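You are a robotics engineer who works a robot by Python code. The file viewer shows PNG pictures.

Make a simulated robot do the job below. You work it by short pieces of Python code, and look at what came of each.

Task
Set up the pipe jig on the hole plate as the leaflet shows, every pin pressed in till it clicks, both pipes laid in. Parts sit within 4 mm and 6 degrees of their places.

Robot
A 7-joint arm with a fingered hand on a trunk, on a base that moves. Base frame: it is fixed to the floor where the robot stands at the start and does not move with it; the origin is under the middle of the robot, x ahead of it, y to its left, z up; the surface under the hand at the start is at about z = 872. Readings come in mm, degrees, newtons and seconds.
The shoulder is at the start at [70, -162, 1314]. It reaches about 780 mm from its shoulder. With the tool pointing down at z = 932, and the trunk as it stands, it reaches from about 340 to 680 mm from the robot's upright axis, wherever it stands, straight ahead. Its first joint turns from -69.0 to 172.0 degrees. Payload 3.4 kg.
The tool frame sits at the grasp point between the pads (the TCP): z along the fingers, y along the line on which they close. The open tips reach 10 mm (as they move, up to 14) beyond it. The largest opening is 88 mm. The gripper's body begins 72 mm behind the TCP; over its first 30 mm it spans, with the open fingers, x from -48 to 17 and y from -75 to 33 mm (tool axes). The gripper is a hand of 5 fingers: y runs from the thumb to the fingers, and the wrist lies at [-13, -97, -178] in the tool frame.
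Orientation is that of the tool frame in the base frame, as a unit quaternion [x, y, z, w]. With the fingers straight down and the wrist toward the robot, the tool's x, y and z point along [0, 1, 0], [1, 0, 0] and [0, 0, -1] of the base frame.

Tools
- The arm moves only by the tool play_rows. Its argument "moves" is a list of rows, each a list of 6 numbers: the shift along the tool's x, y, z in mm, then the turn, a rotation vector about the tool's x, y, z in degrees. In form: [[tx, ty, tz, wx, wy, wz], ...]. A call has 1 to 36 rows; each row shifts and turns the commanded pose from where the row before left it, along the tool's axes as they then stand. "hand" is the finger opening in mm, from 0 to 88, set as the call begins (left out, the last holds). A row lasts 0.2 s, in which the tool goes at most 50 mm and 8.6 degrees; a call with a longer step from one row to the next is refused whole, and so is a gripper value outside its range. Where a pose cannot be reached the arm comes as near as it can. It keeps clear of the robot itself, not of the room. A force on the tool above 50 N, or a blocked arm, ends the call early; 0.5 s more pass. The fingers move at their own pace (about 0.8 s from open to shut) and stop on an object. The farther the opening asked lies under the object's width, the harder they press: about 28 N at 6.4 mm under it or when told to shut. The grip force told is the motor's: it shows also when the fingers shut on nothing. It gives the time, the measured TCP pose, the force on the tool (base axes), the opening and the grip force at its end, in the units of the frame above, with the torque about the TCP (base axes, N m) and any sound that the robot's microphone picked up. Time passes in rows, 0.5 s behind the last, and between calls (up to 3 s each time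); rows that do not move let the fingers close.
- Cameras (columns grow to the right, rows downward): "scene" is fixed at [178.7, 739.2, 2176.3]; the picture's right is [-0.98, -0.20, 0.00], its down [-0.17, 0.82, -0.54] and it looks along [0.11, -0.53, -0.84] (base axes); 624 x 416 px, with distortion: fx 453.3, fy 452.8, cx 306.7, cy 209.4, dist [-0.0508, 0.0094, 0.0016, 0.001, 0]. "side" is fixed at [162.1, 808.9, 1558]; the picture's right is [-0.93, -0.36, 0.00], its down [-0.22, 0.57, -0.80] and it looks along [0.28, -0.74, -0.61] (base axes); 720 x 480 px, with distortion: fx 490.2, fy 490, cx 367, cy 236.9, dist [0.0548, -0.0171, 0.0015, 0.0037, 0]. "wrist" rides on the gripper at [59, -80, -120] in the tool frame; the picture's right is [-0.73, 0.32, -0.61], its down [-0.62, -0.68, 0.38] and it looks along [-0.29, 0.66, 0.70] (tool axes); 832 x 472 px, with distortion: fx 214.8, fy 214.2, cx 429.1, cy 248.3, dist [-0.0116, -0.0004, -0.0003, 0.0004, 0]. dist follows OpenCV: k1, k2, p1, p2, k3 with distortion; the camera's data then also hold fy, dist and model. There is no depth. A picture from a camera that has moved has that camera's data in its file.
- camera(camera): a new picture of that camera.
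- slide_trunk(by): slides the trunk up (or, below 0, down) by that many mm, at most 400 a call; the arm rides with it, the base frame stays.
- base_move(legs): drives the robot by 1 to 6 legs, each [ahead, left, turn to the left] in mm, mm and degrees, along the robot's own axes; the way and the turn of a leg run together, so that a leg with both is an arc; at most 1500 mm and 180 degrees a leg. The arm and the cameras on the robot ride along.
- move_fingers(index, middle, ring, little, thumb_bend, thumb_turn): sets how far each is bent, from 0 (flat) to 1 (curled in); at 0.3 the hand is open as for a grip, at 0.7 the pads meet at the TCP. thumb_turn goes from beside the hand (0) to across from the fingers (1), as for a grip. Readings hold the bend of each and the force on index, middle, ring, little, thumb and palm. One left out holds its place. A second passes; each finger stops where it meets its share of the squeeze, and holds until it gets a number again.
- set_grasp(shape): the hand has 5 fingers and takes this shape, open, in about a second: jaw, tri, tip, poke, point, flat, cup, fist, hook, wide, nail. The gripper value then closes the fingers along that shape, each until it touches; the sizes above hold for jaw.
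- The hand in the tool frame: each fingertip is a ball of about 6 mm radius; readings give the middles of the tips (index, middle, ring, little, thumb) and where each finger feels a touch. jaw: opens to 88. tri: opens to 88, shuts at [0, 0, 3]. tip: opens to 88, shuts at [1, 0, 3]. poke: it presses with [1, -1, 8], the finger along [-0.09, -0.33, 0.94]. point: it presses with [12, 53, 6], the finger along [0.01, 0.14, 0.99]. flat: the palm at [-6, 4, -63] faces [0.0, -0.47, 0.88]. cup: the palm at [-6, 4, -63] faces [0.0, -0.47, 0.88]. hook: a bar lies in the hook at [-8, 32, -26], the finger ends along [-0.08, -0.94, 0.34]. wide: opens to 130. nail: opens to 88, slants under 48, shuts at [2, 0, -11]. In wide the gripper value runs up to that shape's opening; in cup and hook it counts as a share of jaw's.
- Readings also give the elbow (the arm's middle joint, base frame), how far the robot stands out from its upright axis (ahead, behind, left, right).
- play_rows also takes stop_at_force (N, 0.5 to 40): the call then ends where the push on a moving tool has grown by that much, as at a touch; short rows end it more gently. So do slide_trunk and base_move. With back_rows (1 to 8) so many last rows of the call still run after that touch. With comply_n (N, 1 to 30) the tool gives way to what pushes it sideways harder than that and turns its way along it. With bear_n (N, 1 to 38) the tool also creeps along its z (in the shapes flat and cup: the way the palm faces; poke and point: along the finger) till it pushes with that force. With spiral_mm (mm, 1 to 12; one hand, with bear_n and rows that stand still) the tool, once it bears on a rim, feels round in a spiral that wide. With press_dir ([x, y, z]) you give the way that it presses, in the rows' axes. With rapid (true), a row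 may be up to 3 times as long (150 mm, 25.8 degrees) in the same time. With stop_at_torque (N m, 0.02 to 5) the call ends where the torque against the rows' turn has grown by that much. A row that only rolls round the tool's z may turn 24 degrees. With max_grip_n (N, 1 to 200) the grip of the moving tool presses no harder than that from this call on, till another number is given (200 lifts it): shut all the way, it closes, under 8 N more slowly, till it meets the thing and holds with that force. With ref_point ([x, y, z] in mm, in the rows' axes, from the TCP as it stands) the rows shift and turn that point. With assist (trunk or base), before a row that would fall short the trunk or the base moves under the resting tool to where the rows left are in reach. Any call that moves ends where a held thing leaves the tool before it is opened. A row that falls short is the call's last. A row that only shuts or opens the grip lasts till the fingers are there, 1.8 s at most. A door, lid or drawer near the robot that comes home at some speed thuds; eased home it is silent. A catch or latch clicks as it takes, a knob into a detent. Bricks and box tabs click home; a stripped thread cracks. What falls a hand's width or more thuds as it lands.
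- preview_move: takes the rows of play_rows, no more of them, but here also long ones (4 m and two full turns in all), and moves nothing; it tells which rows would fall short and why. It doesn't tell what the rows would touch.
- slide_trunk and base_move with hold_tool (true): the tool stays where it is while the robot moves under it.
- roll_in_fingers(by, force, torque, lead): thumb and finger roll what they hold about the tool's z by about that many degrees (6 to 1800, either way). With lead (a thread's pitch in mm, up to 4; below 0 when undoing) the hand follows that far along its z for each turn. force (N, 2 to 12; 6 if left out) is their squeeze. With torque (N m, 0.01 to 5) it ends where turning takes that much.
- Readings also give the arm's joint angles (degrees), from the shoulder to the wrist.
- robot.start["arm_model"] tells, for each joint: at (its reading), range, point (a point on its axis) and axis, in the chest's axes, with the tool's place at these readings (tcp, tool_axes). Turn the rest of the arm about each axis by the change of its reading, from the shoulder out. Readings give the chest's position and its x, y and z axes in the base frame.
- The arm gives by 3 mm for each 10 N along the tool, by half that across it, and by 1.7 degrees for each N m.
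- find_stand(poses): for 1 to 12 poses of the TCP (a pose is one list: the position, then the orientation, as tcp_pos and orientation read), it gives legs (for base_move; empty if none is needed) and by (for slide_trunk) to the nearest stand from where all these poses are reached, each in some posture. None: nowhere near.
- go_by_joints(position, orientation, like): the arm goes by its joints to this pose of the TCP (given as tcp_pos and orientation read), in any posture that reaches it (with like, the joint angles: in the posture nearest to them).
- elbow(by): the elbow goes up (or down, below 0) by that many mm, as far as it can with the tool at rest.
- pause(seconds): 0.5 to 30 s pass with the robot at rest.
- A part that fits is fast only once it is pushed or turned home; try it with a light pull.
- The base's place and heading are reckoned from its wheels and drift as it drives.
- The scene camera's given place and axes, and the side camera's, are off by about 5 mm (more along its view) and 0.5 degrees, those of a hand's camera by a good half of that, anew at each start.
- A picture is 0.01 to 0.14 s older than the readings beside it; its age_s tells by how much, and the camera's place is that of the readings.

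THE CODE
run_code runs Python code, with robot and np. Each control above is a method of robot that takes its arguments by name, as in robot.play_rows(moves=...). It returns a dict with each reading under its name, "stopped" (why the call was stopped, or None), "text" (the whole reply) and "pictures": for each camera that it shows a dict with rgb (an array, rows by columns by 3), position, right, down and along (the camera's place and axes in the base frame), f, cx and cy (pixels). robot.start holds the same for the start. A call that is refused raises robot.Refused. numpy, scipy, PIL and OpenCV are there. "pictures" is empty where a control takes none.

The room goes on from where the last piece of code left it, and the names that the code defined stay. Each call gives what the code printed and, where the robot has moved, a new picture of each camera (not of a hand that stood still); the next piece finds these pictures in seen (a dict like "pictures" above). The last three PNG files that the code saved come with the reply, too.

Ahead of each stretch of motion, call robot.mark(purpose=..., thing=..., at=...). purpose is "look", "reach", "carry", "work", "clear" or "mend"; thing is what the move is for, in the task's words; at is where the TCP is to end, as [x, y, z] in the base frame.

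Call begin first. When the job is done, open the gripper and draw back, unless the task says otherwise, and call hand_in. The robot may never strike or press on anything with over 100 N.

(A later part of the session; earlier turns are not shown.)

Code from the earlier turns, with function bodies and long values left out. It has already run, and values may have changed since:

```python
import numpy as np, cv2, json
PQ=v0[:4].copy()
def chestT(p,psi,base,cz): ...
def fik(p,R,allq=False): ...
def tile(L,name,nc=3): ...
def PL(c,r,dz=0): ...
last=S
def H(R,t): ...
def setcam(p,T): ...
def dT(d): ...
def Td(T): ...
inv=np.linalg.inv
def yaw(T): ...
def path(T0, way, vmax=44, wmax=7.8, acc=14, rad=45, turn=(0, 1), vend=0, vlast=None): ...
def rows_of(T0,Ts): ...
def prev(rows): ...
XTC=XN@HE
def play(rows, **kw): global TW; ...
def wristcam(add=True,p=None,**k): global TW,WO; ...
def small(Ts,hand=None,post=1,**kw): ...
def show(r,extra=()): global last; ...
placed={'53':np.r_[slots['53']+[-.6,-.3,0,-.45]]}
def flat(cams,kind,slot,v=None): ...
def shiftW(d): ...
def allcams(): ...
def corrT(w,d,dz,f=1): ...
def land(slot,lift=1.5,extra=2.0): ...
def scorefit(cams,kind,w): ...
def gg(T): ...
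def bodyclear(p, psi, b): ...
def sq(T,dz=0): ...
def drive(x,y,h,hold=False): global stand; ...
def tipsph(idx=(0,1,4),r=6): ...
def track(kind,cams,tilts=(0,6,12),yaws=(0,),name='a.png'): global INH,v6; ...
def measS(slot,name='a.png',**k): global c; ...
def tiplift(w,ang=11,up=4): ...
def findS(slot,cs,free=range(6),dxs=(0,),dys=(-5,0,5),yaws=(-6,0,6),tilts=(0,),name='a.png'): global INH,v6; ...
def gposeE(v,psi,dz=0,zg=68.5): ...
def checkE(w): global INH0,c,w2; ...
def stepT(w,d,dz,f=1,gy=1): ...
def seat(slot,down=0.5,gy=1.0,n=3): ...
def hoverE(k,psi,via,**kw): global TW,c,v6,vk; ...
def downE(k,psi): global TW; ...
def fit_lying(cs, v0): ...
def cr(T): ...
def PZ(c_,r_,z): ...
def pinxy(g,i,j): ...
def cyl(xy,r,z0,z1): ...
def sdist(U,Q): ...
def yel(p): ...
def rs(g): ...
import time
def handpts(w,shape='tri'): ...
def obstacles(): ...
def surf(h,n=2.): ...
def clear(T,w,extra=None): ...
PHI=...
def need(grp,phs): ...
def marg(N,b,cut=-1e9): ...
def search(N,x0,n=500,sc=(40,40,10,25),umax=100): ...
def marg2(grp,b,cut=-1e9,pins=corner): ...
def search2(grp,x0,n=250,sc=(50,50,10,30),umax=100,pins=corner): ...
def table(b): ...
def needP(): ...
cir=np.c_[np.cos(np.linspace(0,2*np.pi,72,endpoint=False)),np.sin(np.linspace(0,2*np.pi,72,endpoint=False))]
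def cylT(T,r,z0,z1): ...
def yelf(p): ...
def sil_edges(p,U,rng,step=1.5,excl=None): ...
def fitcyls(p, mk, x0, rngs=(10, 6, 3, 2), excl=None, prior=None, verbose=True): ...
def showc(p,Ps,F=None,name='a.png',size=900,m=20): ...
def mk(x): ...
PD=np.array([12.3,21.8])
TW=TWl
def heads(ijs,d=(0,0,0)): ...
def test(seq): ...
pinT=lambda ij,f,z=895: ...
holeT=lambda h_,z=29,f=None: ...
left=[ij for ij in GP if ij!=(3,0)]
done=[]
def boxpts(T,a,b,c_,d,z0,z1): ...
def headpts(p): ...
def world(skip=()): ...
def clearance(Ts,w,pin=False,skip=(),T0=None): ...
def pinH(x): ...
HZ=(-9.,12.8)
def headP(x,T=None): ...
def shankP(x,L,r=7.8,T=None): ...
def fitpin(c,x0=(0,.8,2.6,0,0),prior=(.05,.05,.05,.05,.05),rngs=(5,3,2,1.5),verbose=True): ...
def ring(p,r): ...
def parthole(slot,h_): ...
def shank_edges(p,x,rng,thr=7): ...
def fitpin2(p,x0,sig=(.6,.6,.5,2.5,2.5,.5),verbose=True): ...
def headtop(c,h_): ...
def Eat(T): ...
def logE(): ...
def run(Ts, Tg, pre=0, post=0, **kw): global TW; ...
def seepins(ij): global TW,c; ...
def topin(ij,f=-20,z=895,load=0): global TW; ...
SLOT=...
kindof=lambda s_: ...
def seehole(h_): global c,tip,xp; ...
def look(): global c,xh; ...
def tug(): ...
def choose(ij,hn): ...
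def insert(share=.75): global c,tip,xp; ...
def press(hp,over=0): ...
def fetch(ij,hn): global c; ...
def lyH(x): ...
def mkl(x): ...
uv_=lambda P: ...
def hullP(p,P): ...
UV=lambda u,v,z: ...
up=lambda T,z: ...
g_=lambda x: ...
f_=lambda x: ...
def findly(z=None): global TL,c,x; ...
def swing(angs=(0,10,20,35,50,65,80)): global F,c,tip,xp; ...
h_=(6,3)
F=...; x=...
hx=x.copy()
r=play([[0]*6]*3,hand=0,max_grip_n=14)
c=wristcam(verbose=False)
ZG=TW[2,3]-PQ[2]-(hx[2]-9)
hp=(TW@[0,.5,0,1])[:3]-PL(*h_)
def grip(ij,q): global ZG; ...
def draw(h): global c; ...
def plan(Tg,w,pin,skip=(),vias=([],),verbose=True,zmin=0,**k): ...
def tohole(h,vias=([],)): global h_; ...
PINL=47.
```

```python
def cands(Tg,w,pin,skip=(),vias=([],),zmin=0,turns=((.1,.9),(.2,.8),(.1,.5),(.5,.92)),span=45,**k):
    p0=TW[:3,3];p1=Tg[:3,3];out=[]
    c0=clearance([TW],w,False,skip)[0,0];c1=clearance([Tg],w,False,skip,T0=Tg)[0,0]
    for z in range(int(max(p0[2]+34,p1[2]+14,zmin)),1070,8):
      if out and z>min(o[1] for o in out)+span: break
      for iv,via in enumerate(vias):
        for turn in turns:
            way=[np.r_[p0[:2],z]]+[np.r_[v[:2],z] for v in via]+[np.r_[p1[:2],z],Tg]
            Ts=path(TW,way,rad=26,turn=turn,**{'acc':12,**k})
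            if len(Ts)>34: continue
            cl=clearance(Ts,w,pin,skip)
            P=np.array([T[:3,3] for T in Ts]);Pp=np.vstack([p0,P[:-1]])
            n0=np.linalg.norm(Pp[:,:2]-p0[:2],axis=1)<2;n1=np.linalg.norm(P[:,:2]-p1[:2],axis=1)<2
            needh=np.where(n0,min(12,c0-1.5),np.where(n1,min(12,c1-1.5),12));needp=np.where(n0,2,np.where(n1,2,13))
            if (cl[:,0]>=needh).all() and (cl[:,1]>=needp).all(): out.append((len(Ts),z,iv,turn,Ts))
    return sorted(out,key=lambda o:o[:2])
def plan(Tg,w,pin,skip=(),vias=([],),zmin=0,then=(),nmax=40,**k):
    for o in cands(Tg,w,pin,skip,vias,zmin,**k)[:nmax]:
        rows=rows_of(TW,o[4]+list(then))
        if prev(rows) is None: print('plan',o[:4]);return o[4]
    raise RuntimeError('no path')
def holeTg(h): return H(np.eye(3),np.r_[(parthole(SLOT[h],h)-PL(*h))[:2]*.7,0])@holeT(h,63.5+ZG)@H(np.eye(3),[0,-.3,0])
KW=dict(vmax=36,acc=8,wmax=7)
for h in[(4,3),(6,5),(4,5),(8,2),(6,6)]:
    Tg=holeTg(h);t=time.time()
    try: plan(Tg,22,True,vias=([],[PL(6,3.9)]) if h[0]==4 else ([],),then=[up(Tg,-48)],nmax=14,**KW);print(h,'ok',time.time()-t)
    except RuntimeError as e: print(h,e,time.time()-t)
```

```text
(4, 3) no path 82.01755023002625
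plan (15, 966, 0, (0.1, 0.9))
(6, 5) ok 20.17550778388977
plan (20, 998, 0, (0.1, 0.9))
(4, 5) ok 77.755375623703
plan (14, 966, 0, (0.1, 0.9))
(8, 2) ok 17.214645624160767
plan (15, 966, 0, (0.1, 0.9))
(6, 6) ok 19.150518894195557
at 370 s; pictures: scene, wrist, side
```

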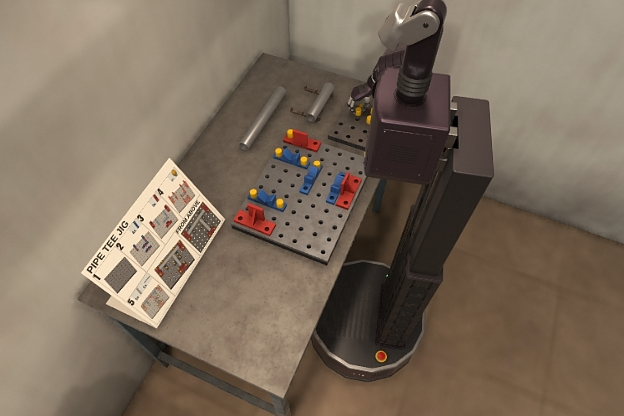

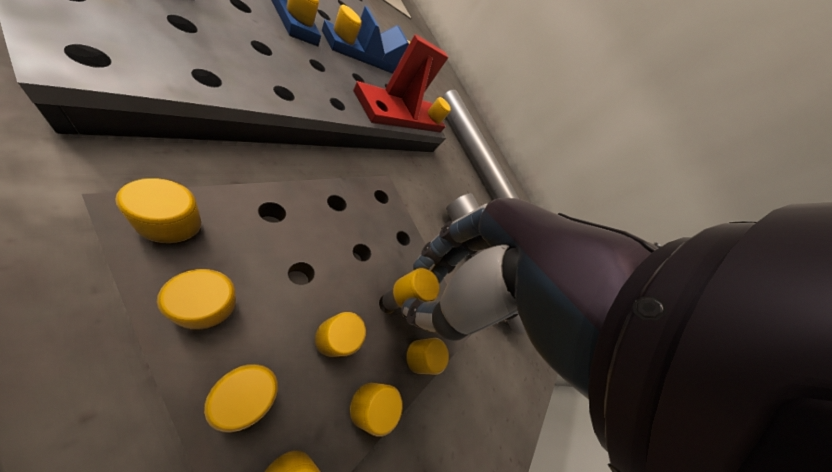

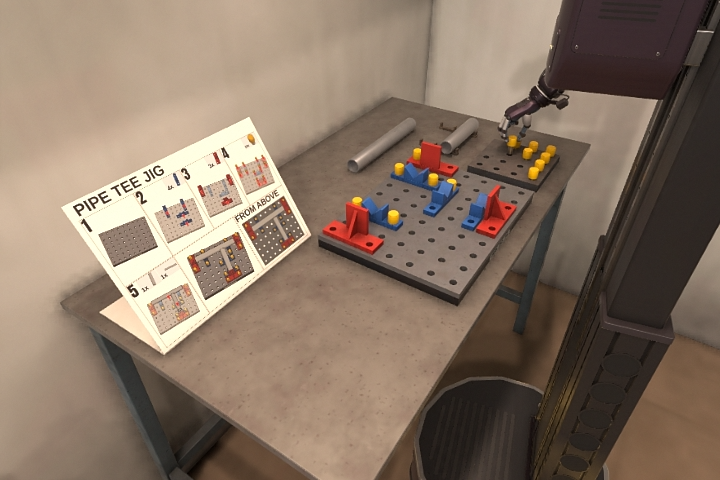

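```python
_world=world;_wc={}
def world(skip=()):
    k=(tuple(left),tuple(done),tuple(skip))
    if k not in _wc: _wc.clear();_wc[k]=_world(skip)
    return _wc[k]
def clearance(Ts,w,pin=False,skip=(),T0=None):
    tr=world(skip);Pn=handpts(w);Pp=np.array([[0,0,z,r_] for z,r_ in((0,13),(8,13),(16,9),(PINL-20,8),(PINL-12,8),(PINL-5,6))]+[[7*a,7*b,PINL-1,1] for a,b in cir[::9]])
    T0=TW if T0 is None else T0
    TT_=np.array([A@dT(Td(inv(A)@B)*f) for A,B in zip([T0]+Ts[:-1],Ts) for f in(.25,.5,.75,1)])
    def g(P):
        X=np.einsum('nij,pj->npi',TT_[:,:3,:3],P[:,:3])+TT_[:,None,:3,3]
        return (np.minimum(tr.query(X,distance_upper_bound=32)[0],32)-P[:,3]).min(1).reshape(-1,4).min(1)
    return np.c_[g(Pn),g(Pp) if pin else np.full(len(Ts),99.)]
PHI[(6,5)]=9
def carry(h,vias=([],)):
    global h_
    h_=h;Tg=holeTg(h)
    robot.mark(purpose='carry',thing='pin',at=holeT(h)[:3,3].round().tolist())
    run(plan(Tg,22,True,vias=vias,then=[up(Tg,-48)],**KW),Tg,post=1)
    return seehole(h)
d=carry((4,5),vias=([],[PL(6,3.9)]))
```

```text
plan (20, 998, 0, (0.1, 0.9))
stopped None; time 375.0; tcp_pos [270.8, -141.6, 949.2]; force [-0.2, 0.5, -0.6]; torque [0.0, 0.0, -0.01]; grip_width 20.5; finger_force 10.5; finger forces [4.5, 4.2, 0.1, 0.0, 7.4, 0.1]; joint angles [-30.5, 33.0, -40.4, 124.5, 145.6, 67.3, -106.3]; cz 1441.3
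  * touch [[6.1, 13.1, 3.0], [-6.1, 12.9, 2.8], None, None, [-0.4, -9.7, 2.2]]
locate n 32 good 32 med px 0.15 vs guess [-4.03 -1.53  3.17 -0.08  0.39 -0.16] sd [0.15 0.11 0.06 0.02 0.03 0.02]
55 flat OFF [0.34 0.86 0.   0.04] holes [array([0.37, 0.85]), array([0.31, 0.87])]
pin [ 0.74  2.13  3.34  0.53 -0.62  0.08] n 66 31 tip in tool [ 0.32  1.77 42.14]
tip - part hole [3.88 0.79 9.61] part hole - plate hole [0.31 0.87] TCP - hole [ 2.36  2.02 63.95]
at 375 s; pictures: scene, wrist, side, b.png
```

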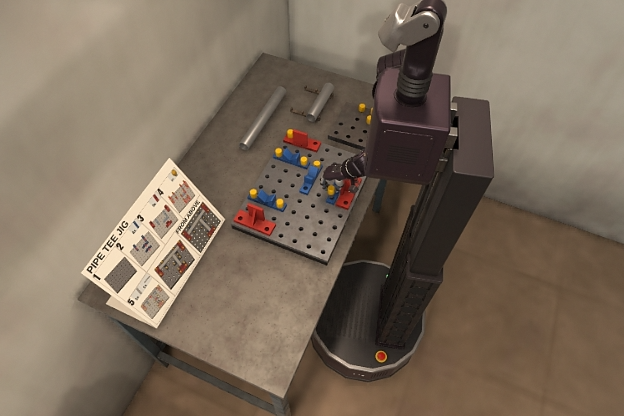

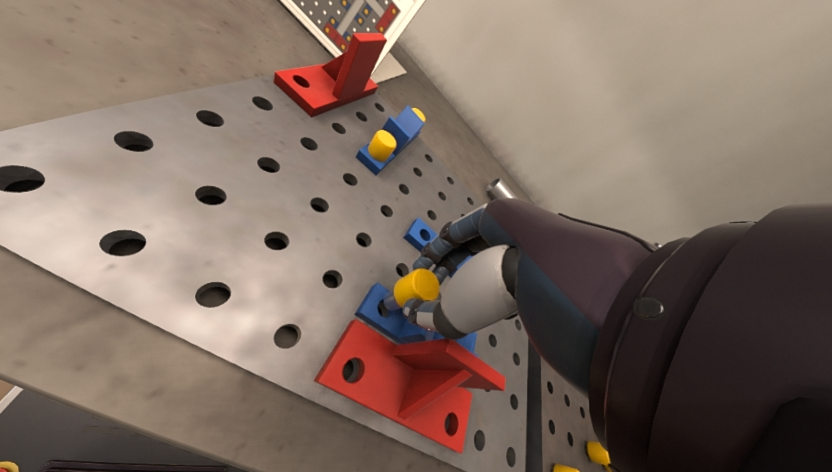

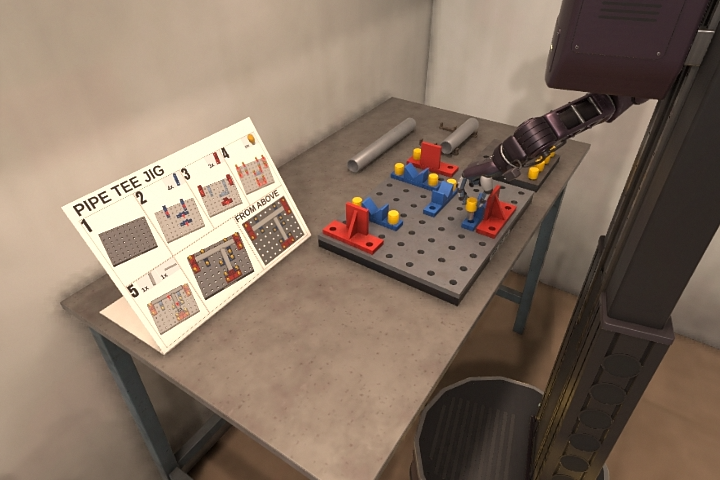

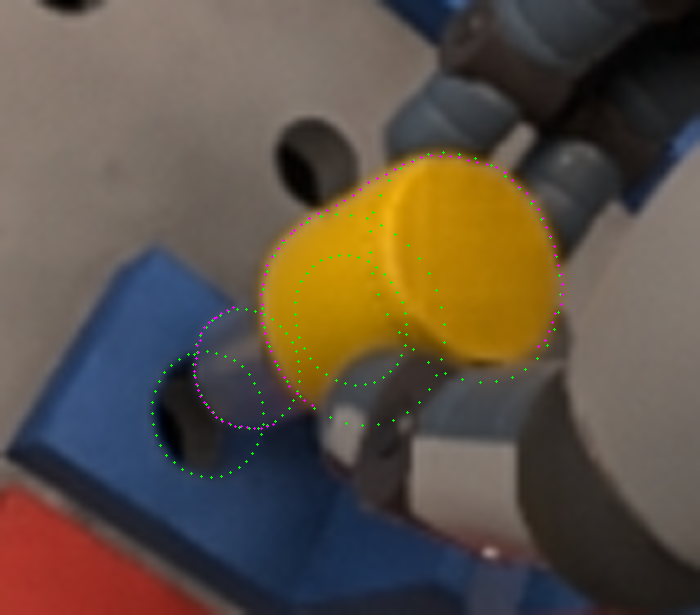

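```python
def press(hp,over=0):
    d=np.r_[-hp[:2],0]
    if np.linalg.norm(d)<1: d*=0
    D=TW[2,3]-PQ[2]-(26+ZG-10.5)+over;n=int(np.ceil((D-3)/4.8))
    Ts=[shiftW(d*min(1,(i+1)/2)+[0,0,-(D-3)*(i+1)/n]) for i in range(n)]+[shiftW(d+[0,0,-D])]*2
    r=small(Ts,post=0,stop_at_force=27,max_grip_n=20,hand=0)
    assert 'snap' in str(r.get('heard')),'no click'
    play([[0,0,-x_,0,0,0] for x_ in np.array([.36,.36,.28])*(max(r['force'][2],0)+6.5)*.55]+[[0]*6]*2)
hp=insert()
press(hp)
c=wristcam();placed['56']=flat([c],'S','56',placed['56']);placed['55']=flat([c],'V','55',placed['55'])
```

```text
pin [ 0.66  2.25  3.53  0.6  -0.61  0.1 ] n 66 31 tip in tool [ 0.25  1.84 42.33]
aim [-4.02 -0.92  0.  ] tip height 19.4
stopped None; time 376.5; tcp_pos [266.1, -142.9, 933.8]; force [0.0, -0.7, 1.0]; torque [-0.02, 0.0, -0.01]; grip_width 20.5; finger_force 9.4; finger forces [4.5, 4.2, 0.0, 0.0, 7.4, 0.0]; joint angles [-30.6, 32.6, -40.8, 121.0, 144.1, 64.6, -104.1]; cz 1441.3
  * touch [[6.6, 13.0, 2.9], [-5.6, 11.6, 2.5], None, None, [-0.5, -10.2, 1.1]]
head over hole [ 0.3   1.19 48.65]
stopped None; time 378.3; tcp_pos [267.4, -143.9, 912.9]; force [-2.3, -1.8, 23.4]; torque [-0.02, -0.05, -0.07]; grip_width 18.4; finger_force 20.2; finger forces [11.4, 11.3, 0.1, 0.0, 22.2, 0.0]; joint angles [-29.4, 31.5, -41.0, 115.3, 142.7, 60.8, -101.3]; cz 1440.5
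  * touch [[5.3, 11.6, 3.6], [-4.8, 12.1, 5.3], None, None, [-1.1, -11.2, 2.6]]
  * heard snap
  (pose from readings) [-0.49 -1.75  9.12]
stopped None; time 379.4; tcp_pos [267.1, -142.8, 917.2]; force [0.2, -0.5, -10.4]; torque [-0.02, -0.01, 0.03]; grip_width 17.1; finger_force 20.3; finger forces [9.5, 9.2, 0.1, 0.1, 16.5, 0.0]; joint angles [-29.8, 31.9, -41.2, 117.1, 143.4, 62.3, -102.2]; cz 1440.2
  * mean force [0.13, 0.73, -10.27]
  * touch [[5.8, 12.8, 3.6], [-7.1, 12.1, 3.8], None, None, [-0.6, -11.0, 1.8]]
  (pose from readings) [ -0.14   1.01 -12.14]
locate n 28 good 27 med px 0.16 vs guess [-0.99 -0.94  0.74  0.02  0.06  0.04] sd [0.12 0.09 0.06 0.02 0.03 0.02]
56 flat OFF [-0.87  1.04  0.   -0.28] holes [array([-0.63,  0.99]), array([-1.1 ,  1.09])]
55 flat OFF [0.19 0.33 0.   0.07] holes [array([0.25, 0.32]), array([0.13, 0.34])]
at 379 s; pictures: scene, wrist, side
```

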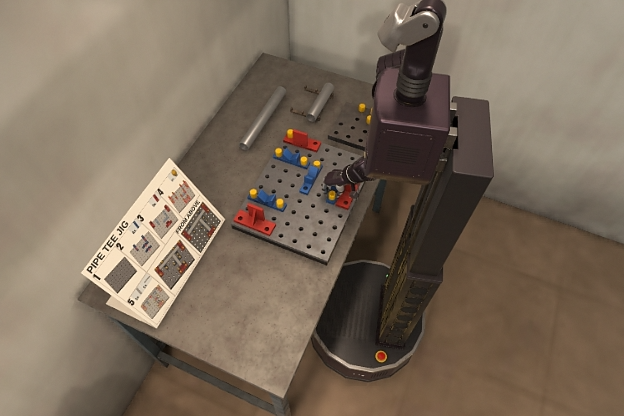

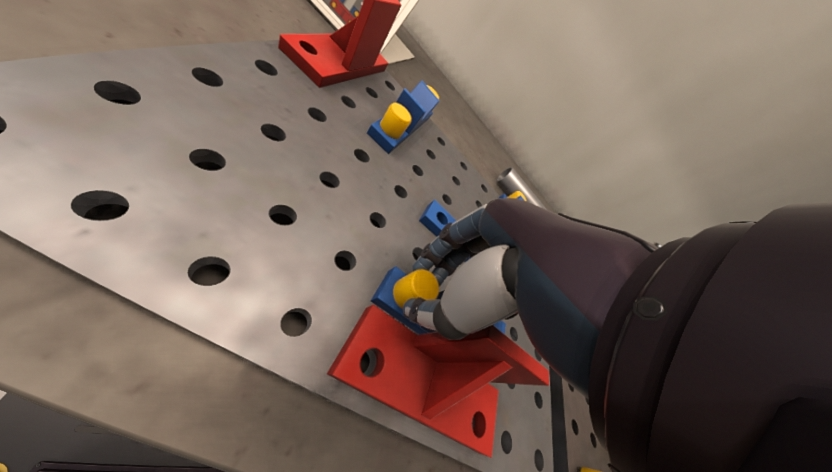

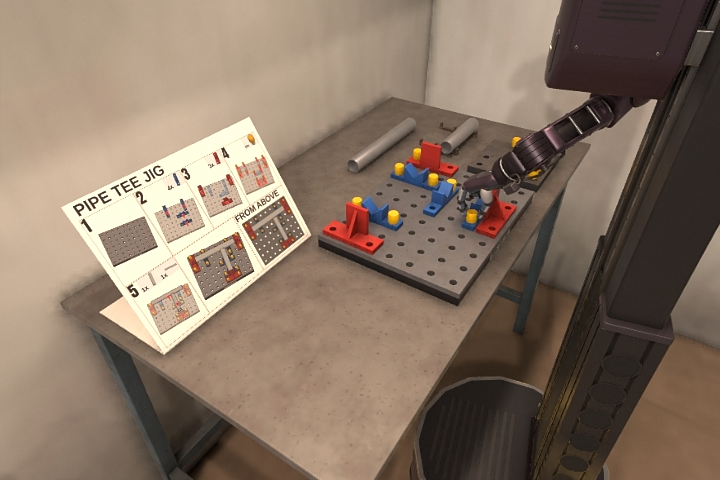

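```python
def q4of(T):
    X,Y,Hd=last['robot x, y, heading'];p,R=chestT(T[:3,3],yaw(T),(X,Y,Hd),last['chest position'][2]);m,q_=fik(p,R);return -1 if q_ is None else q_[3]
def choose(ij,hn,q4min=56):
    f0=yaw(TW)+12.14;f1=PHI[hn]
    for f in sorted((75,60,45,30,15,0,-20,-40),key=lambda f:abs(f-f0)+abs(f-f1)+.05*abs(f-(f0+f1)/2)):
        Tg=pinT(ij,f)
        if clearance([Tg],37,False,(ij,),T0=Tg)[0,0]<2.5 or q4of(Tg)<q4min: continue
        ok=all(test([shiftW([0,0,70]),pinT(ij,g,975),pinT(ij,g,890),pinT(ij,g,975),holeT(hn,100),holeT(hn,18)])[1] is None for g in(f,f+5))
        if ok: print('pick at',f,'q4 %.0f'%q4of(Tg));return f
    raise RuntimeError('no pick')
def topin(ij,f=-20,z=895,load=0,vias=([],)):
    global TW
    TW=shiftW([0,0,-.39*load])
    Tg=pinT(ij,f,z)@H(np.eye(3),[-.1,-.5,0])
    Ts=plan(Tg,37,False,skip=(ij,done[-1]),zmin=945,vias=vias)
    robot.mark(purpose='reach',thing='pin',at=pinT(ij,f)[:3,3].round().tolist())
    run(Ts,Tg,pre=1,hand=38)
    q=seepins(ij);print('pin top in tool',q);return q
def fetch(ij,hn,f=None):
    global c
    if last['force'][2]>-2: play([[0,0,-(5+last['force'][2])*.55,0,0,0],[0]*6,[0]*6])
    c=wristcam(verbose=False);ht=headtop(c,h_);print('head top',ht);assert last['force'][2]<-1.5 and ht[0][0]<37.2,'pull not felt'
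    if h_ not in done: done.append(h_);logE()
    f=choose(ij,hn) if f is None else f
    robot.mark(purpose='clear',thing='pin',at=(TW[:3,3]+[0,0,40]).round().tolist())
    q=topin(ij,f,z=893.2,load=last['force'][2]);assert np.linalg.norm(q[:2])<6
    grip(ij,q);draw(hn)
def press(hp,over=0):
    d=np.r_[-hp[:2],0]
    if np.linalg.norm(d)<1: d*=0
    D=TW[2,3]-PQ[2]-(26+ZG-10.5)+over;n=int(np.ceil((D-3)/4.8))
    Ts=[shiftW(d*min(1,(i+1)/2)+[0,0,-(D-3)*(i+1)/n]) for i in range(n)]+[shiftW(d+[0,0,-D])]*2
    r=small(Ts,post=0,stop_at_force=27,max_grip_n=20,hand=0)
    assert 'snap' in str(r.get('heard')),'no click'
    play([[0,0,-x_,0,0,0] for x_ in np.array([.36,.36,.28])*13.3]+[[0]*6]*2)
fetch((2,3),(6,5))
d=carry((6,5))
```

```text
head top (array([36.8, 12.4]), 66)
pick at -40 q4 64
plan (18, 994, 0, (0.1, 0.9))
stopped None; time 385.8; tcp_pos [221.8, -599.5, 893.2]; force [0.3, -0.1, 0.0]; torque [-0.03, 0.01, -0.01]; grip_width 39.5; finger_force 0.1; finger forces [0.0, 0.0, 0.0, 0.0, 0.0, 0.0]; joint angles [-28.9, 68.4, -40.3, 64.5, 141.4, 20.1, -17.8]; cz 1442.0
hand off plan [-2.4  0.4 -1.4] r 12.3 n [135, 82, 92] mad 0.15
pin top in tool [ 1.73  2.27 -8.63]
stopped None; time 387.2; tcp_pos [222.9, -598.9, 896.7]; force [-0.6, 0.4, 0.7]; torque [0.03, -0.01, 0.0]; grip_width 18.9; finger_force 10.5; finger forces [4.1, 3.9, 0.0, 0.0, 8.2, 0.0]; joint angles [-29.0, 69.1, -40.6, 65.3, 142.3, 20.5, -18.1]; cz 1442.0
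  * mean force [0.09, -0.16, 0.02]
  * touch [[5.4, 10.9, 3.5], [-5.8, 10.9, 3.2], None, None, [0.3, -12.8, 2.0]]
hand off plan [-0.3  0.5  0.2] r 12.3 n [133, 107, 67] mad 0.21
gripped [ 0.33  1.34 -6.17] [[6.4, 15.3, 3.3], [-8.0, 14.7, 3.2]] [0.1, -15.7, 1.7]
stopped None; time 388.5; tcp_pos [223.4, -599.5, 923.2]; force [0.3, -0.3, -1.0]; torque [0.0, 0.0, -0.02]; grip_width 18.9; finger_force 10.0; finger forces [4.0, 3.9, 0.0, 0.0, 8.2, 0.1]; joint angles [-34.2, 75.9, -40.6, 73.5, 145.4, 24.5, -15.3]; cz 1441.9
  * touch [[5.4, 11.4, 2.3], [-5.8, 10.9, 3.0], None, None, [0.4, -12.6, 1.7]]
drawn [ 0.23  0.81  2.46 -1.11  0.48] [[6.4, 15.3, 3.3], [-8.0, 14.7, 3.2]] [0.1, -15.7, 1.7]
plan (16, 965, 0, (0.1, 0.9))
stopped None; time 392.9; tcp_pos [248.6, -241.4, 952.8]; force [0.0, 0.5, -1.0]; torque [0.02, 0.0, 0.01]; grip_width 18.9; finger_force 10.2; finger forces [4.3, 4.0, 0.0, 0.1, 8.1, 0.0]; joint angles [-30.2, 62.8, -48.1, 124.7, 145.0, 54.6, -82.8]; cz 1437.9
  * touch [[5.9, 11.2, 2.7], [-6.6, 11.0, 2.3], None, None, [-0.8, -12.0, 1.7]]
locate n 29 good 29 med px 0.11 vs guess [ 2.12 -1.39  1.01 -0.04 -0.15  0.36] sd [0.12 0.12 0.11 0.02 0.03 0.02]
55 flat OFF [ 0.11  0.29  0.   -0.33] holes [array([-0.16,  0.35]), array([0.39, 0.23])]
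pin [0.22 0.91 2.6  0.28 0.89 0.16] n 63 34 tip in tool [ 0.83  0.72 41.39]
tip - part hole [ 2.8   0.23 13.52] part hole - plate hole [-0.16  0.35] TCP - hole [ 1.88 -0.44 67.1 ]
at 393 s; pictures: scene, wrist, side, a.png, b.png
```

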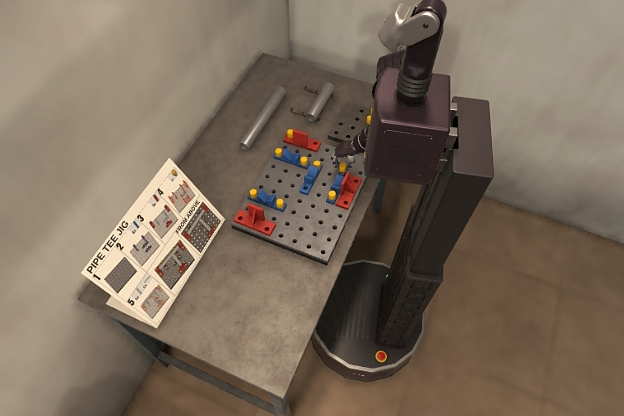

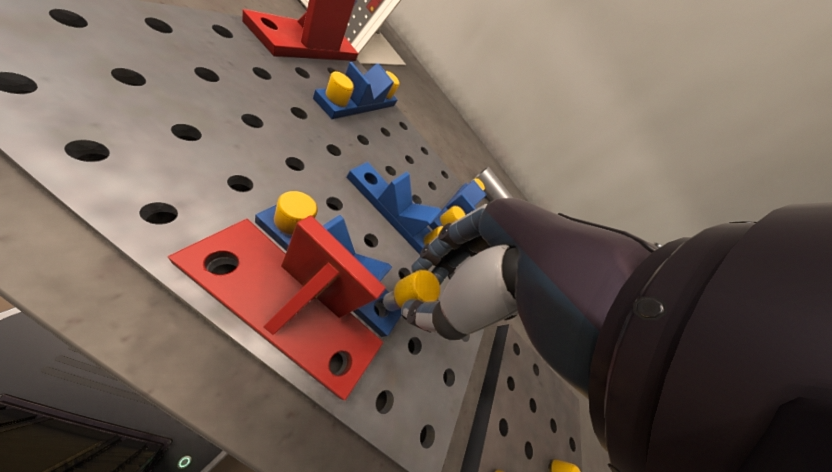

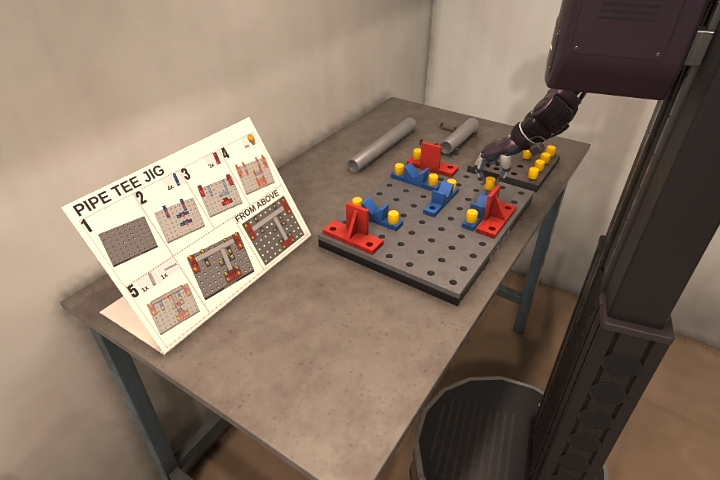

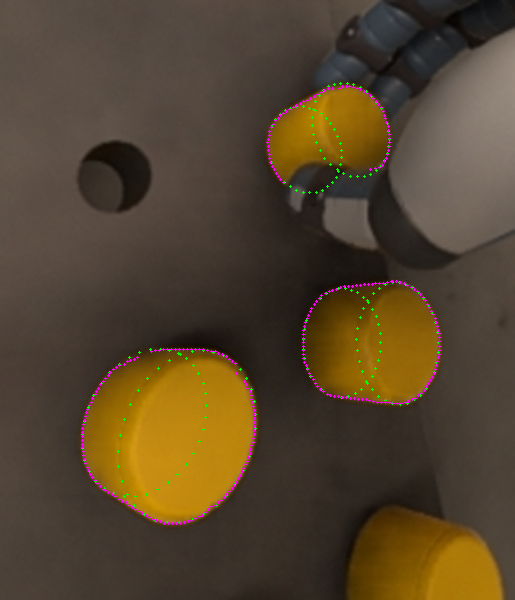

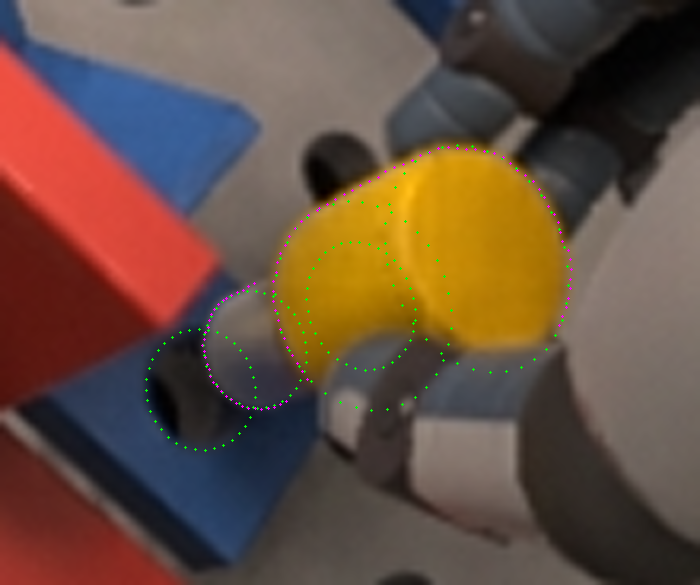

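```python
def headfit(p,h,free_xy=.0):
    x,F,s=fitcyls(p,lambda x:[cylT(H(np.eye(3),PL(*h,x[0])+[x[2],x[3],0]),x[1],-PD[1],0)],np.array([35.5,PD[0],0,0]),rngs=(5,3,2),prior=np.array([.01,.5,1.5,1.5]),verbose=False)
    return x.round(1),F
ims=[]
for h in[(4,5),(2,2),(2,0)]:
    x,F=headfit(c,h);print(h,x,len(F[0]))
    ims.append(showc(c,[hullP(c,cylT(H(np.eye(3),PL(*h,35)),12.3,-PD[1],0))],F,name=None,size=500,m=10))
cs=allcams()
for p in cs[1:]:
    print([(h,headfit(p,h)[0][0]) for h in done])
tile(ims,'a.png')
p=cs[2];showc(p,[hullP(p,cylT(H(np.eye(3),PL(*h,35)),12.3,-PD[1],0)) for h in done],name='b.png',size=1400,m=10)
```

```text
(4, 5) [37.8 12.  -0.1  0.1] 57
(2, 2) [35.  12.4 -0.1  0.1] 54
(2, 0) [35.6 12.5 -0.   0. ] 25
[((6, 2), np.float64(35.6)), ((6, 0), np.float64(34.5)), ((8, 0), np.float64(36.0)), ((2, 2), np.float64(35.4)), ((2, 0), np.float64(35.4)), ((6, 3), np.float64(34.9)), ((4, 5), np.float64(37.4))]
[((6, 2), np.float64(35.1)), ((6, 0), np.float64(35.0)), ((8, 0), np.float64(35.9)), ((2, 2), np.float64(34.8)), ((2, 0), np.float64(36.6)), ((6, 3), np.float64(35.7)), ((4, 5), np.float64(37.1))]
at 393 s; pictures: a.png, b.png
```

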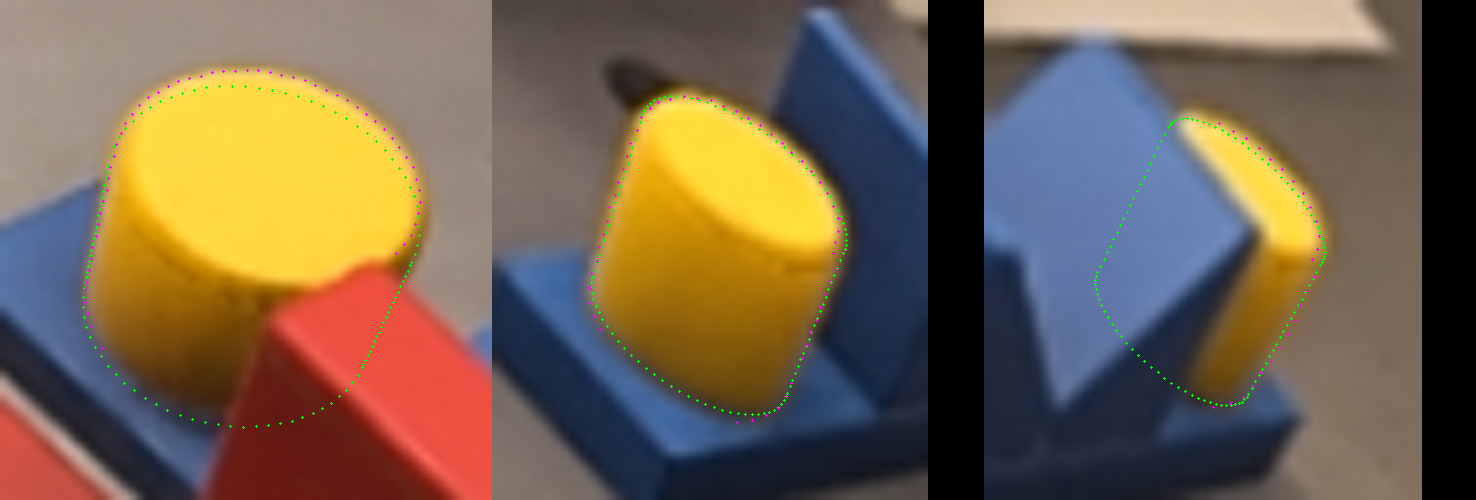

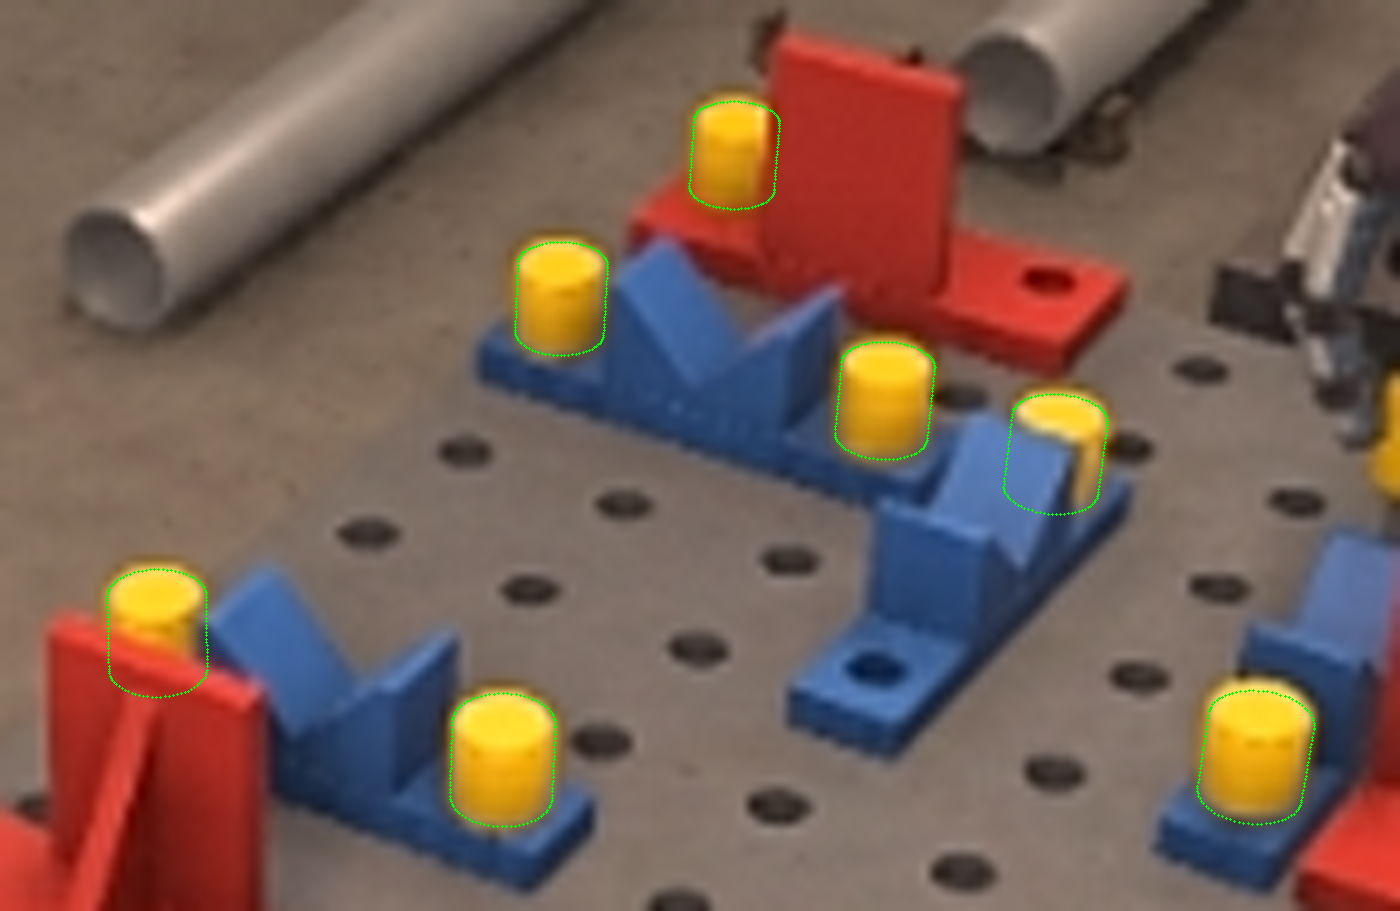

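```python
def press(hp,over=0):
    d=np.r_[-hp[:2],0]
    if np.linalg.norm(d)<1: d*=0
    D=TW[2,3]-PQ[2]-(26+ZG-10.5)+over;n=int(np.ceil((D-3)/4.8))
    Ts=[shiftW(d*min(1,(i+1)/2)+[0,0,-(D-3)*(i+1)/n]) for i in range(n)]+[shiftW(d+[0,0,-D])]*2
    r=small(Ts,post=0,stop_at_force=27,max_grip_n=20,hand=0)
    assert 'snap' in str(r.get('heard')),'no click'
    play([[0,0,-x_,0,0,0] for x_ in np.array([.4,.4,.2])*11]+[[0]*6]*2)
    if last['mean force'][2]>-1.2: play([[0,0,-(3+last['mean force'][2])*.5,0,0,0],[0]*6,[0]*6])
def seated():
    global c
    c=wristcam(verbose=False);ht=headtop(c,h_);print('head top',ht,'pull',last['force'][2]);assert ht[0][0]<36.1,'not seated'
    if h_ not in done: done.append(h_)
    logE()
def fetch(ij,hn,f=None):
    seated()
    f=choose(ij,hn) if f is None else f
    robot.mark(purpose='clear',thing='pin',at=(TW[:3,3]+[0,0,40]).round().tolist())
    q=topin(ij,f,z=893.7,load=last['force'][2]);assert np.linalg.norm(q[:2])<6
    grip(ij,q);draw(hn)
hp=insert()
press(hp)
seated()
```

```text
pin [0.18 0.95 2.66 0.3  0.92 0.17] n 63 34 tip in tool [ 0.81  0.74 41.46]
aim [-2.78 -0.3   0.  ] tip height 23.7
stopped None; time 394.3; tcp_pos [248.3, -242.9, 933.1]; force [-0.8, 0.8, 0.8]; torque [0.01, -0.04, -0.02]; grip_width 18.9; finger_force 10.1; finger forces [4.6, 4.1, 0.0, 0.1, 8.2, 0.0]; joint angles [-29.6, 59.9, -48.8, 119.8, 142.7, 52.3, -81.9]; cz 1438.0
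  * touch [[6.1, 11.3, 3.1], [-6.4, 11.5, 2.1], None, None, [0.1, -11.6, 2.0]]
head over hole [-0.25 -0.84 46.85]
stopped None; time 396.1; tcp_pos [246.0, -241.1, 912.6]; force [-2.7, 1.3, 23.4]; torque [0.01, -0.01, -0.01]; grip_width 18.0; finger_force 20.1; finger forces [11.1, 12.0, 0.0, 0.0, 23.1, 0.0]; joint angles [-28.0, 56.8, -49.3, 114.2, 141.1, 49.3, -80.8]; cz 1439.7
  * touch [[5.2, 11.1, 3.4], [-5.0, 10.7, 2.8], None, None, [-1.1, -13.7, 1.7]]
  * heard snap
  (pose from readings) [-1.5  -0.57  9.24]
stopped None; time 397.2; tcp_pos [246.5, -241.4, 913.4]; force [-1.2, 2.1, -1.1]; torque [0.02, 0.01, 0.05]; grip_width 17.5; finger_force 20.3; finger forces [10.5, 9.2, 0.0, 0.0, 17.8, 0.0]; joint angles [-28.2, 57.2, -49.5, 115.1, 141.5, 50.0, -81.2]; cz 1439.0
  * mean force [-0.79, 2.58, -1.3]
  * touch [[5.0, 11.2, 2.8], [-6.2, 11.1, 1.8], None, None, [-0.7, -12.3, 1.5]]
  (pose from readings) [  0.57  -0.3  -10.2 ]
head top (array([37.1, 10.2]), 52) pull -1.1
Traceback (most recent call last):
  File "code179", line 23, in <module>
    seated()
    ~~~~~~^^
  File "code179", line 12, in seated
    c=wristcam(verbose=False);ht=headtop(c,h_);print('head top',ht,'pull',last['force'][2]);assert ht[0][0]<36.1,'not seated'
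                                                                                                   ^^^^^^^^^^^^^
AssertionError: not seated
at 397 s; pictures: scene, wrist, side
```

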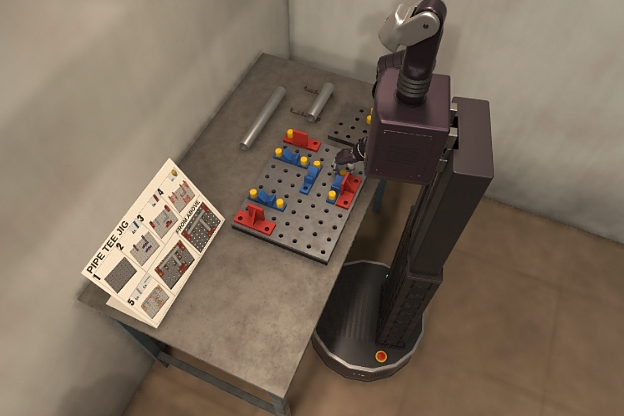

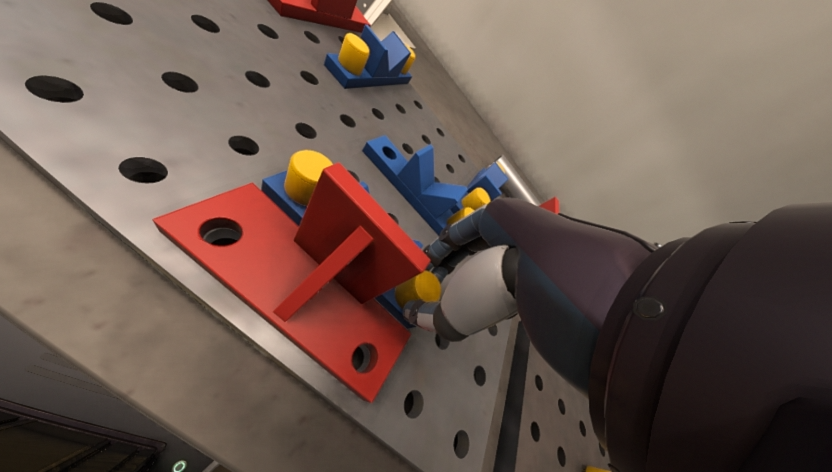

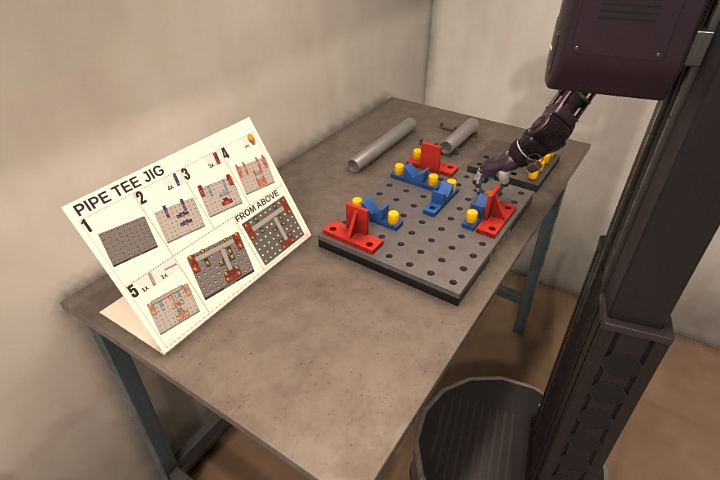

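```python
done.append((6,5));logE()
h_=(4,5);Tg=holeT(h_,55)@H(np.eye(3),[0,-.8,0])
Ts=plan(Tg,37,False,skip=((6,5),(4,5)),vias=([],[PL(5,4.4)]),then=[up(Tg,-36)])
robot.mark(purpose='mend',thing='pin',at=holeT(h_,31)[:3,3].round().tolist())
run(Ts,Tg,pre=1,hand=36)
c=wristcam();logE();print('TCP',TW[:3,3]-PL(*h_))
for h in[(4,5),(6,5),(2,2)]: print(h,headfit(c,h)[0])
cs=allcams()
for p in cs[1:]: print([(h,headfit(p,h)[0][0]) for h in done])
```

```text
plan (9, 993, 0, (0.1, 0.9))
stopped None; time 400.2; tcp_pos [267.2, -143.3, 940.3]; force [0.7, 0.1, 0.0]; torque [0.04, -0.01, 0.02]; grip_width 36.0; finger_force 0.0; finger forces [0.1, 0.1, 0.1, 0.0, 0.0, 0.0]; joint angles [-29.0, 34.9, -42.9, 122.6, 145.5, 66.6, -102.5]; cz 1439.4
locate n 31 good 31 med px 0.15 vs guess [ 0.44 -0.33  0.09 -0.02 -0.17  0.03] sd [0.14 0.11 0.06 0.02 0.04 0.02]
TCP [-0.53  0.28 55.06]
(4, 5) [37.2 12.3  0.2  0.2]
(6, 5) [35.4 11.7 -0.2 -0. ]
(2, 2) [34.5 12.4 -0.   0.1]
Traceback (most recent call last):
  File "code180", line 9, in <module>
    for p in cs[1:]: print([(h,headfit(p,h)[0][0]) for h in done])
                               ~~~~~~~^^^^^
  File "code178", line 2, in headfit
    x,F,s=fitcyls(p,lambda x:[cylT(H(np.eye(3),PL(*h,x[0])+[x[2],x[3],0]),x[1],-PD[1],0)],np.array([35.5,PD[0],0,0]),rngs=(5,3,2),prior=np.array([.01,.5,1.5,1.5]),verbose=False)
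          ~~~~~~~^^^^^^^^^^^^^^^^^^^^^^^^^^^^^^^^^^^^^^^^^^^^^^^^^^^^^^^^^^^^^^^^^^^^^^^^^^^^^^^^^^^^^^^^^^^^^^^^^^^^^^^^^^^^^^^^^^^^^^^^^^^^^^^^^^^^^^^^^^^^^^^^^^^^^^^^^^^^^^^^
  File "code119", line 33, in fitcyls
    s=least_squares(r,x,diff_step=None,x_scale=1.);x=s.x
  File "code119", line 30, in r
    e=np.concatenate([sdist(proj(p,P),m) for P,m in zip(mk(x),F) if len(m)])
ValueError: need at least one array to concatenate
at 400 s; pictures: scene, wrist, side
```

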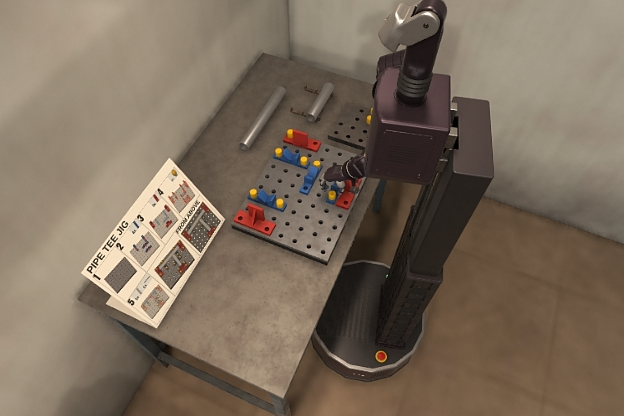

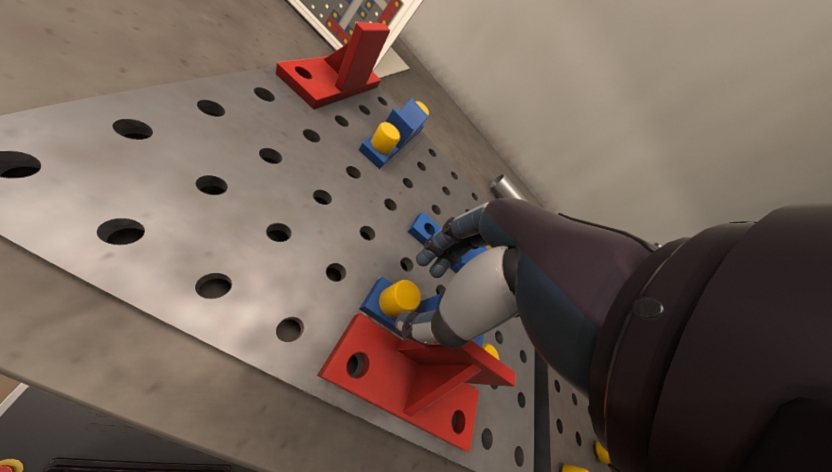

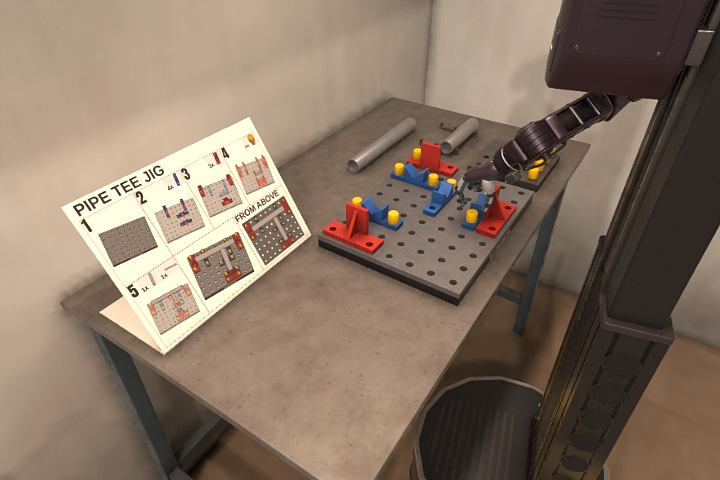

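```python
import inspect
print(PHI,SLOT,done,left,ZG,HZ,PD,PINL)
c=wristcam();print(TW[:3,3]-PL(4,5),yaw(TW)+12.14,headtop(c,(4,5)))
x,F=headfit(c,(4,5));print(x)
showc(c,[cylT(H(np.eye(3),PL(4,5,x[0])+[x[2],x[3],0]),x[1],-PD[1],0)],F,size=700,m=40,name='b.png')
```

```text
{(0, 0): 88, (0, 2): 88, (2, 0): 75, (2, 2): 88, (6, 0): 75, (6, 2): 88, (8, 0): 45, (4, 6): 83, (8, 2): -18, (4, 3): 10, (6, 3): -3, (4, 5): 0, (6, 5): 9, (6, 6): -12} {(0, 0): '01', (0, 2): '01', (2, 0): '21', (2, 2): '21', (6, 0): '61', (6, 2): '61', (8, 0): '81', (8, 2): '81', (4, 3): '53', (6, 3): '53', (4, 5): '55', (6, 5): '55', (4, 6): '56', (6, 6): '56'} [(6, 2), (6, 0), (8, 0), (2, 2), (2, 0), (6, 3), (4, 5), (6, 5)] [(0, 0), (0, 1), (0, 2), (0, 3), (1, 2), (1, 3)] 2.83381910875994 (-9.0, 12.8) [12.3 21.8] 47.0
locate n 31 good 31 med px 0.16 vs guess [ 0.01 -0.01  0.01 -0.   -0.   -0.  ] sd [0.14 0.11 0.06 0.02 0.04 0.02]
[-0.53  0.27 55.06] 0.03123857338317748 (array([37.2, 12.4]), 68)
[37.2 12.3  0.2  0.2]
at 400 s; pictures: b.png
```

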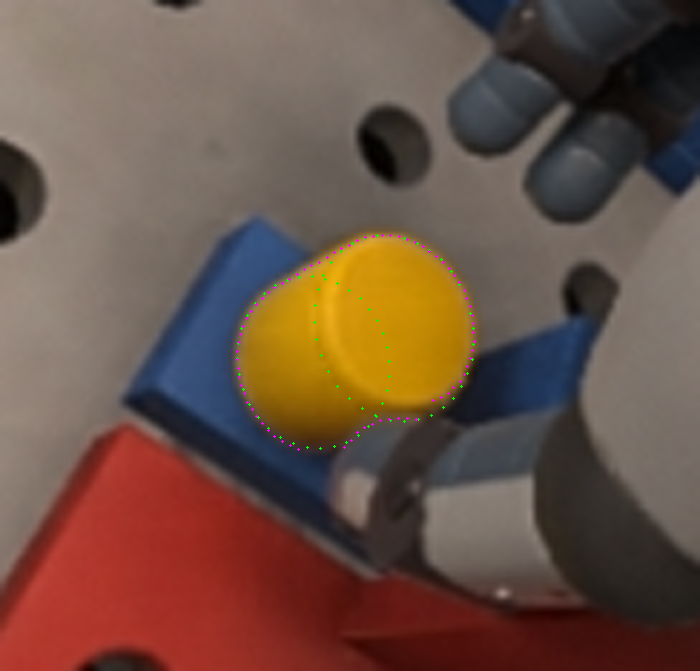

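```python
robot.mark(purpose='mend',thing='pin',at=holeT((4,5),28)[:3,3].round().tolist())
print(clearance([shiftW([0,0,-12]),shiftW([0,0,-24])],36,False,skip=((4,5),)))
r=small([shiftW([0,0,-d]) for d in(6,15,21,24)],post=0)
r=play([[0]*6]*3,hand=14.5,max_grip_n=12)
c=wristcam();print(TW[:3,3]-PL(4,5),r['fingertips'])
```

```text
[[10.56 99.  ]
 [ 6.4  99.  ]]
stopped None; time 401.3; tcp_pos [267.2, -143.7, 916.0]; force [-0.5, 0.6, 0.6]; torque [0.01, -0.01, -0.01]; grip_width 36.0; finger_force 0.0; finger forces [0.1, 0.1, 0.1, 0.1, 0.0, 0.0]; joint angles [-28.0, 33.6, -43.4, 116.7, 144.1, 62.7, -99.9]; cz 1439.4
stopped None; time 403.2; tcp_pos [267.2, -143.9, 915.8]; force [-1.2, 1.2, -0.3]; torque [0.02, 0.01, 0.01]; grip_width 18.2; finger_force 12.1; finger forces [6.3, 4.6, 0.0, 0.0, 10.8, 0.1]; joint angles [-28.0, 33.7, -43.4, 116.6, 144.2, 62.6, -99.9]; cz 1439.4
  * mean force [-0.22, 0.46, -0.29]
  * touch [[6.3, 10.5, 4.2], [-6.2, 10.7, 3.0], None, None, [-0.1, -12.1, 1.9]]
locate n 28 good 27 med px 0.15 vs guess [ 0.14  0.82  0.28  0.02 -0.01  0.02] sd [0.11 0.09 0.06 0.02 0.03 0.02]
[-0.95 -0.28 30.62] [[6.9, 15.0, 3.5], [-7.1, 15.0, 3.1], [-20.8, -5.9, -51.8], [-29.6, -6.5, -58.2], [0.2, -15.9, 2.6]]
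at 403 s; pictures: scene, wrist, side
```

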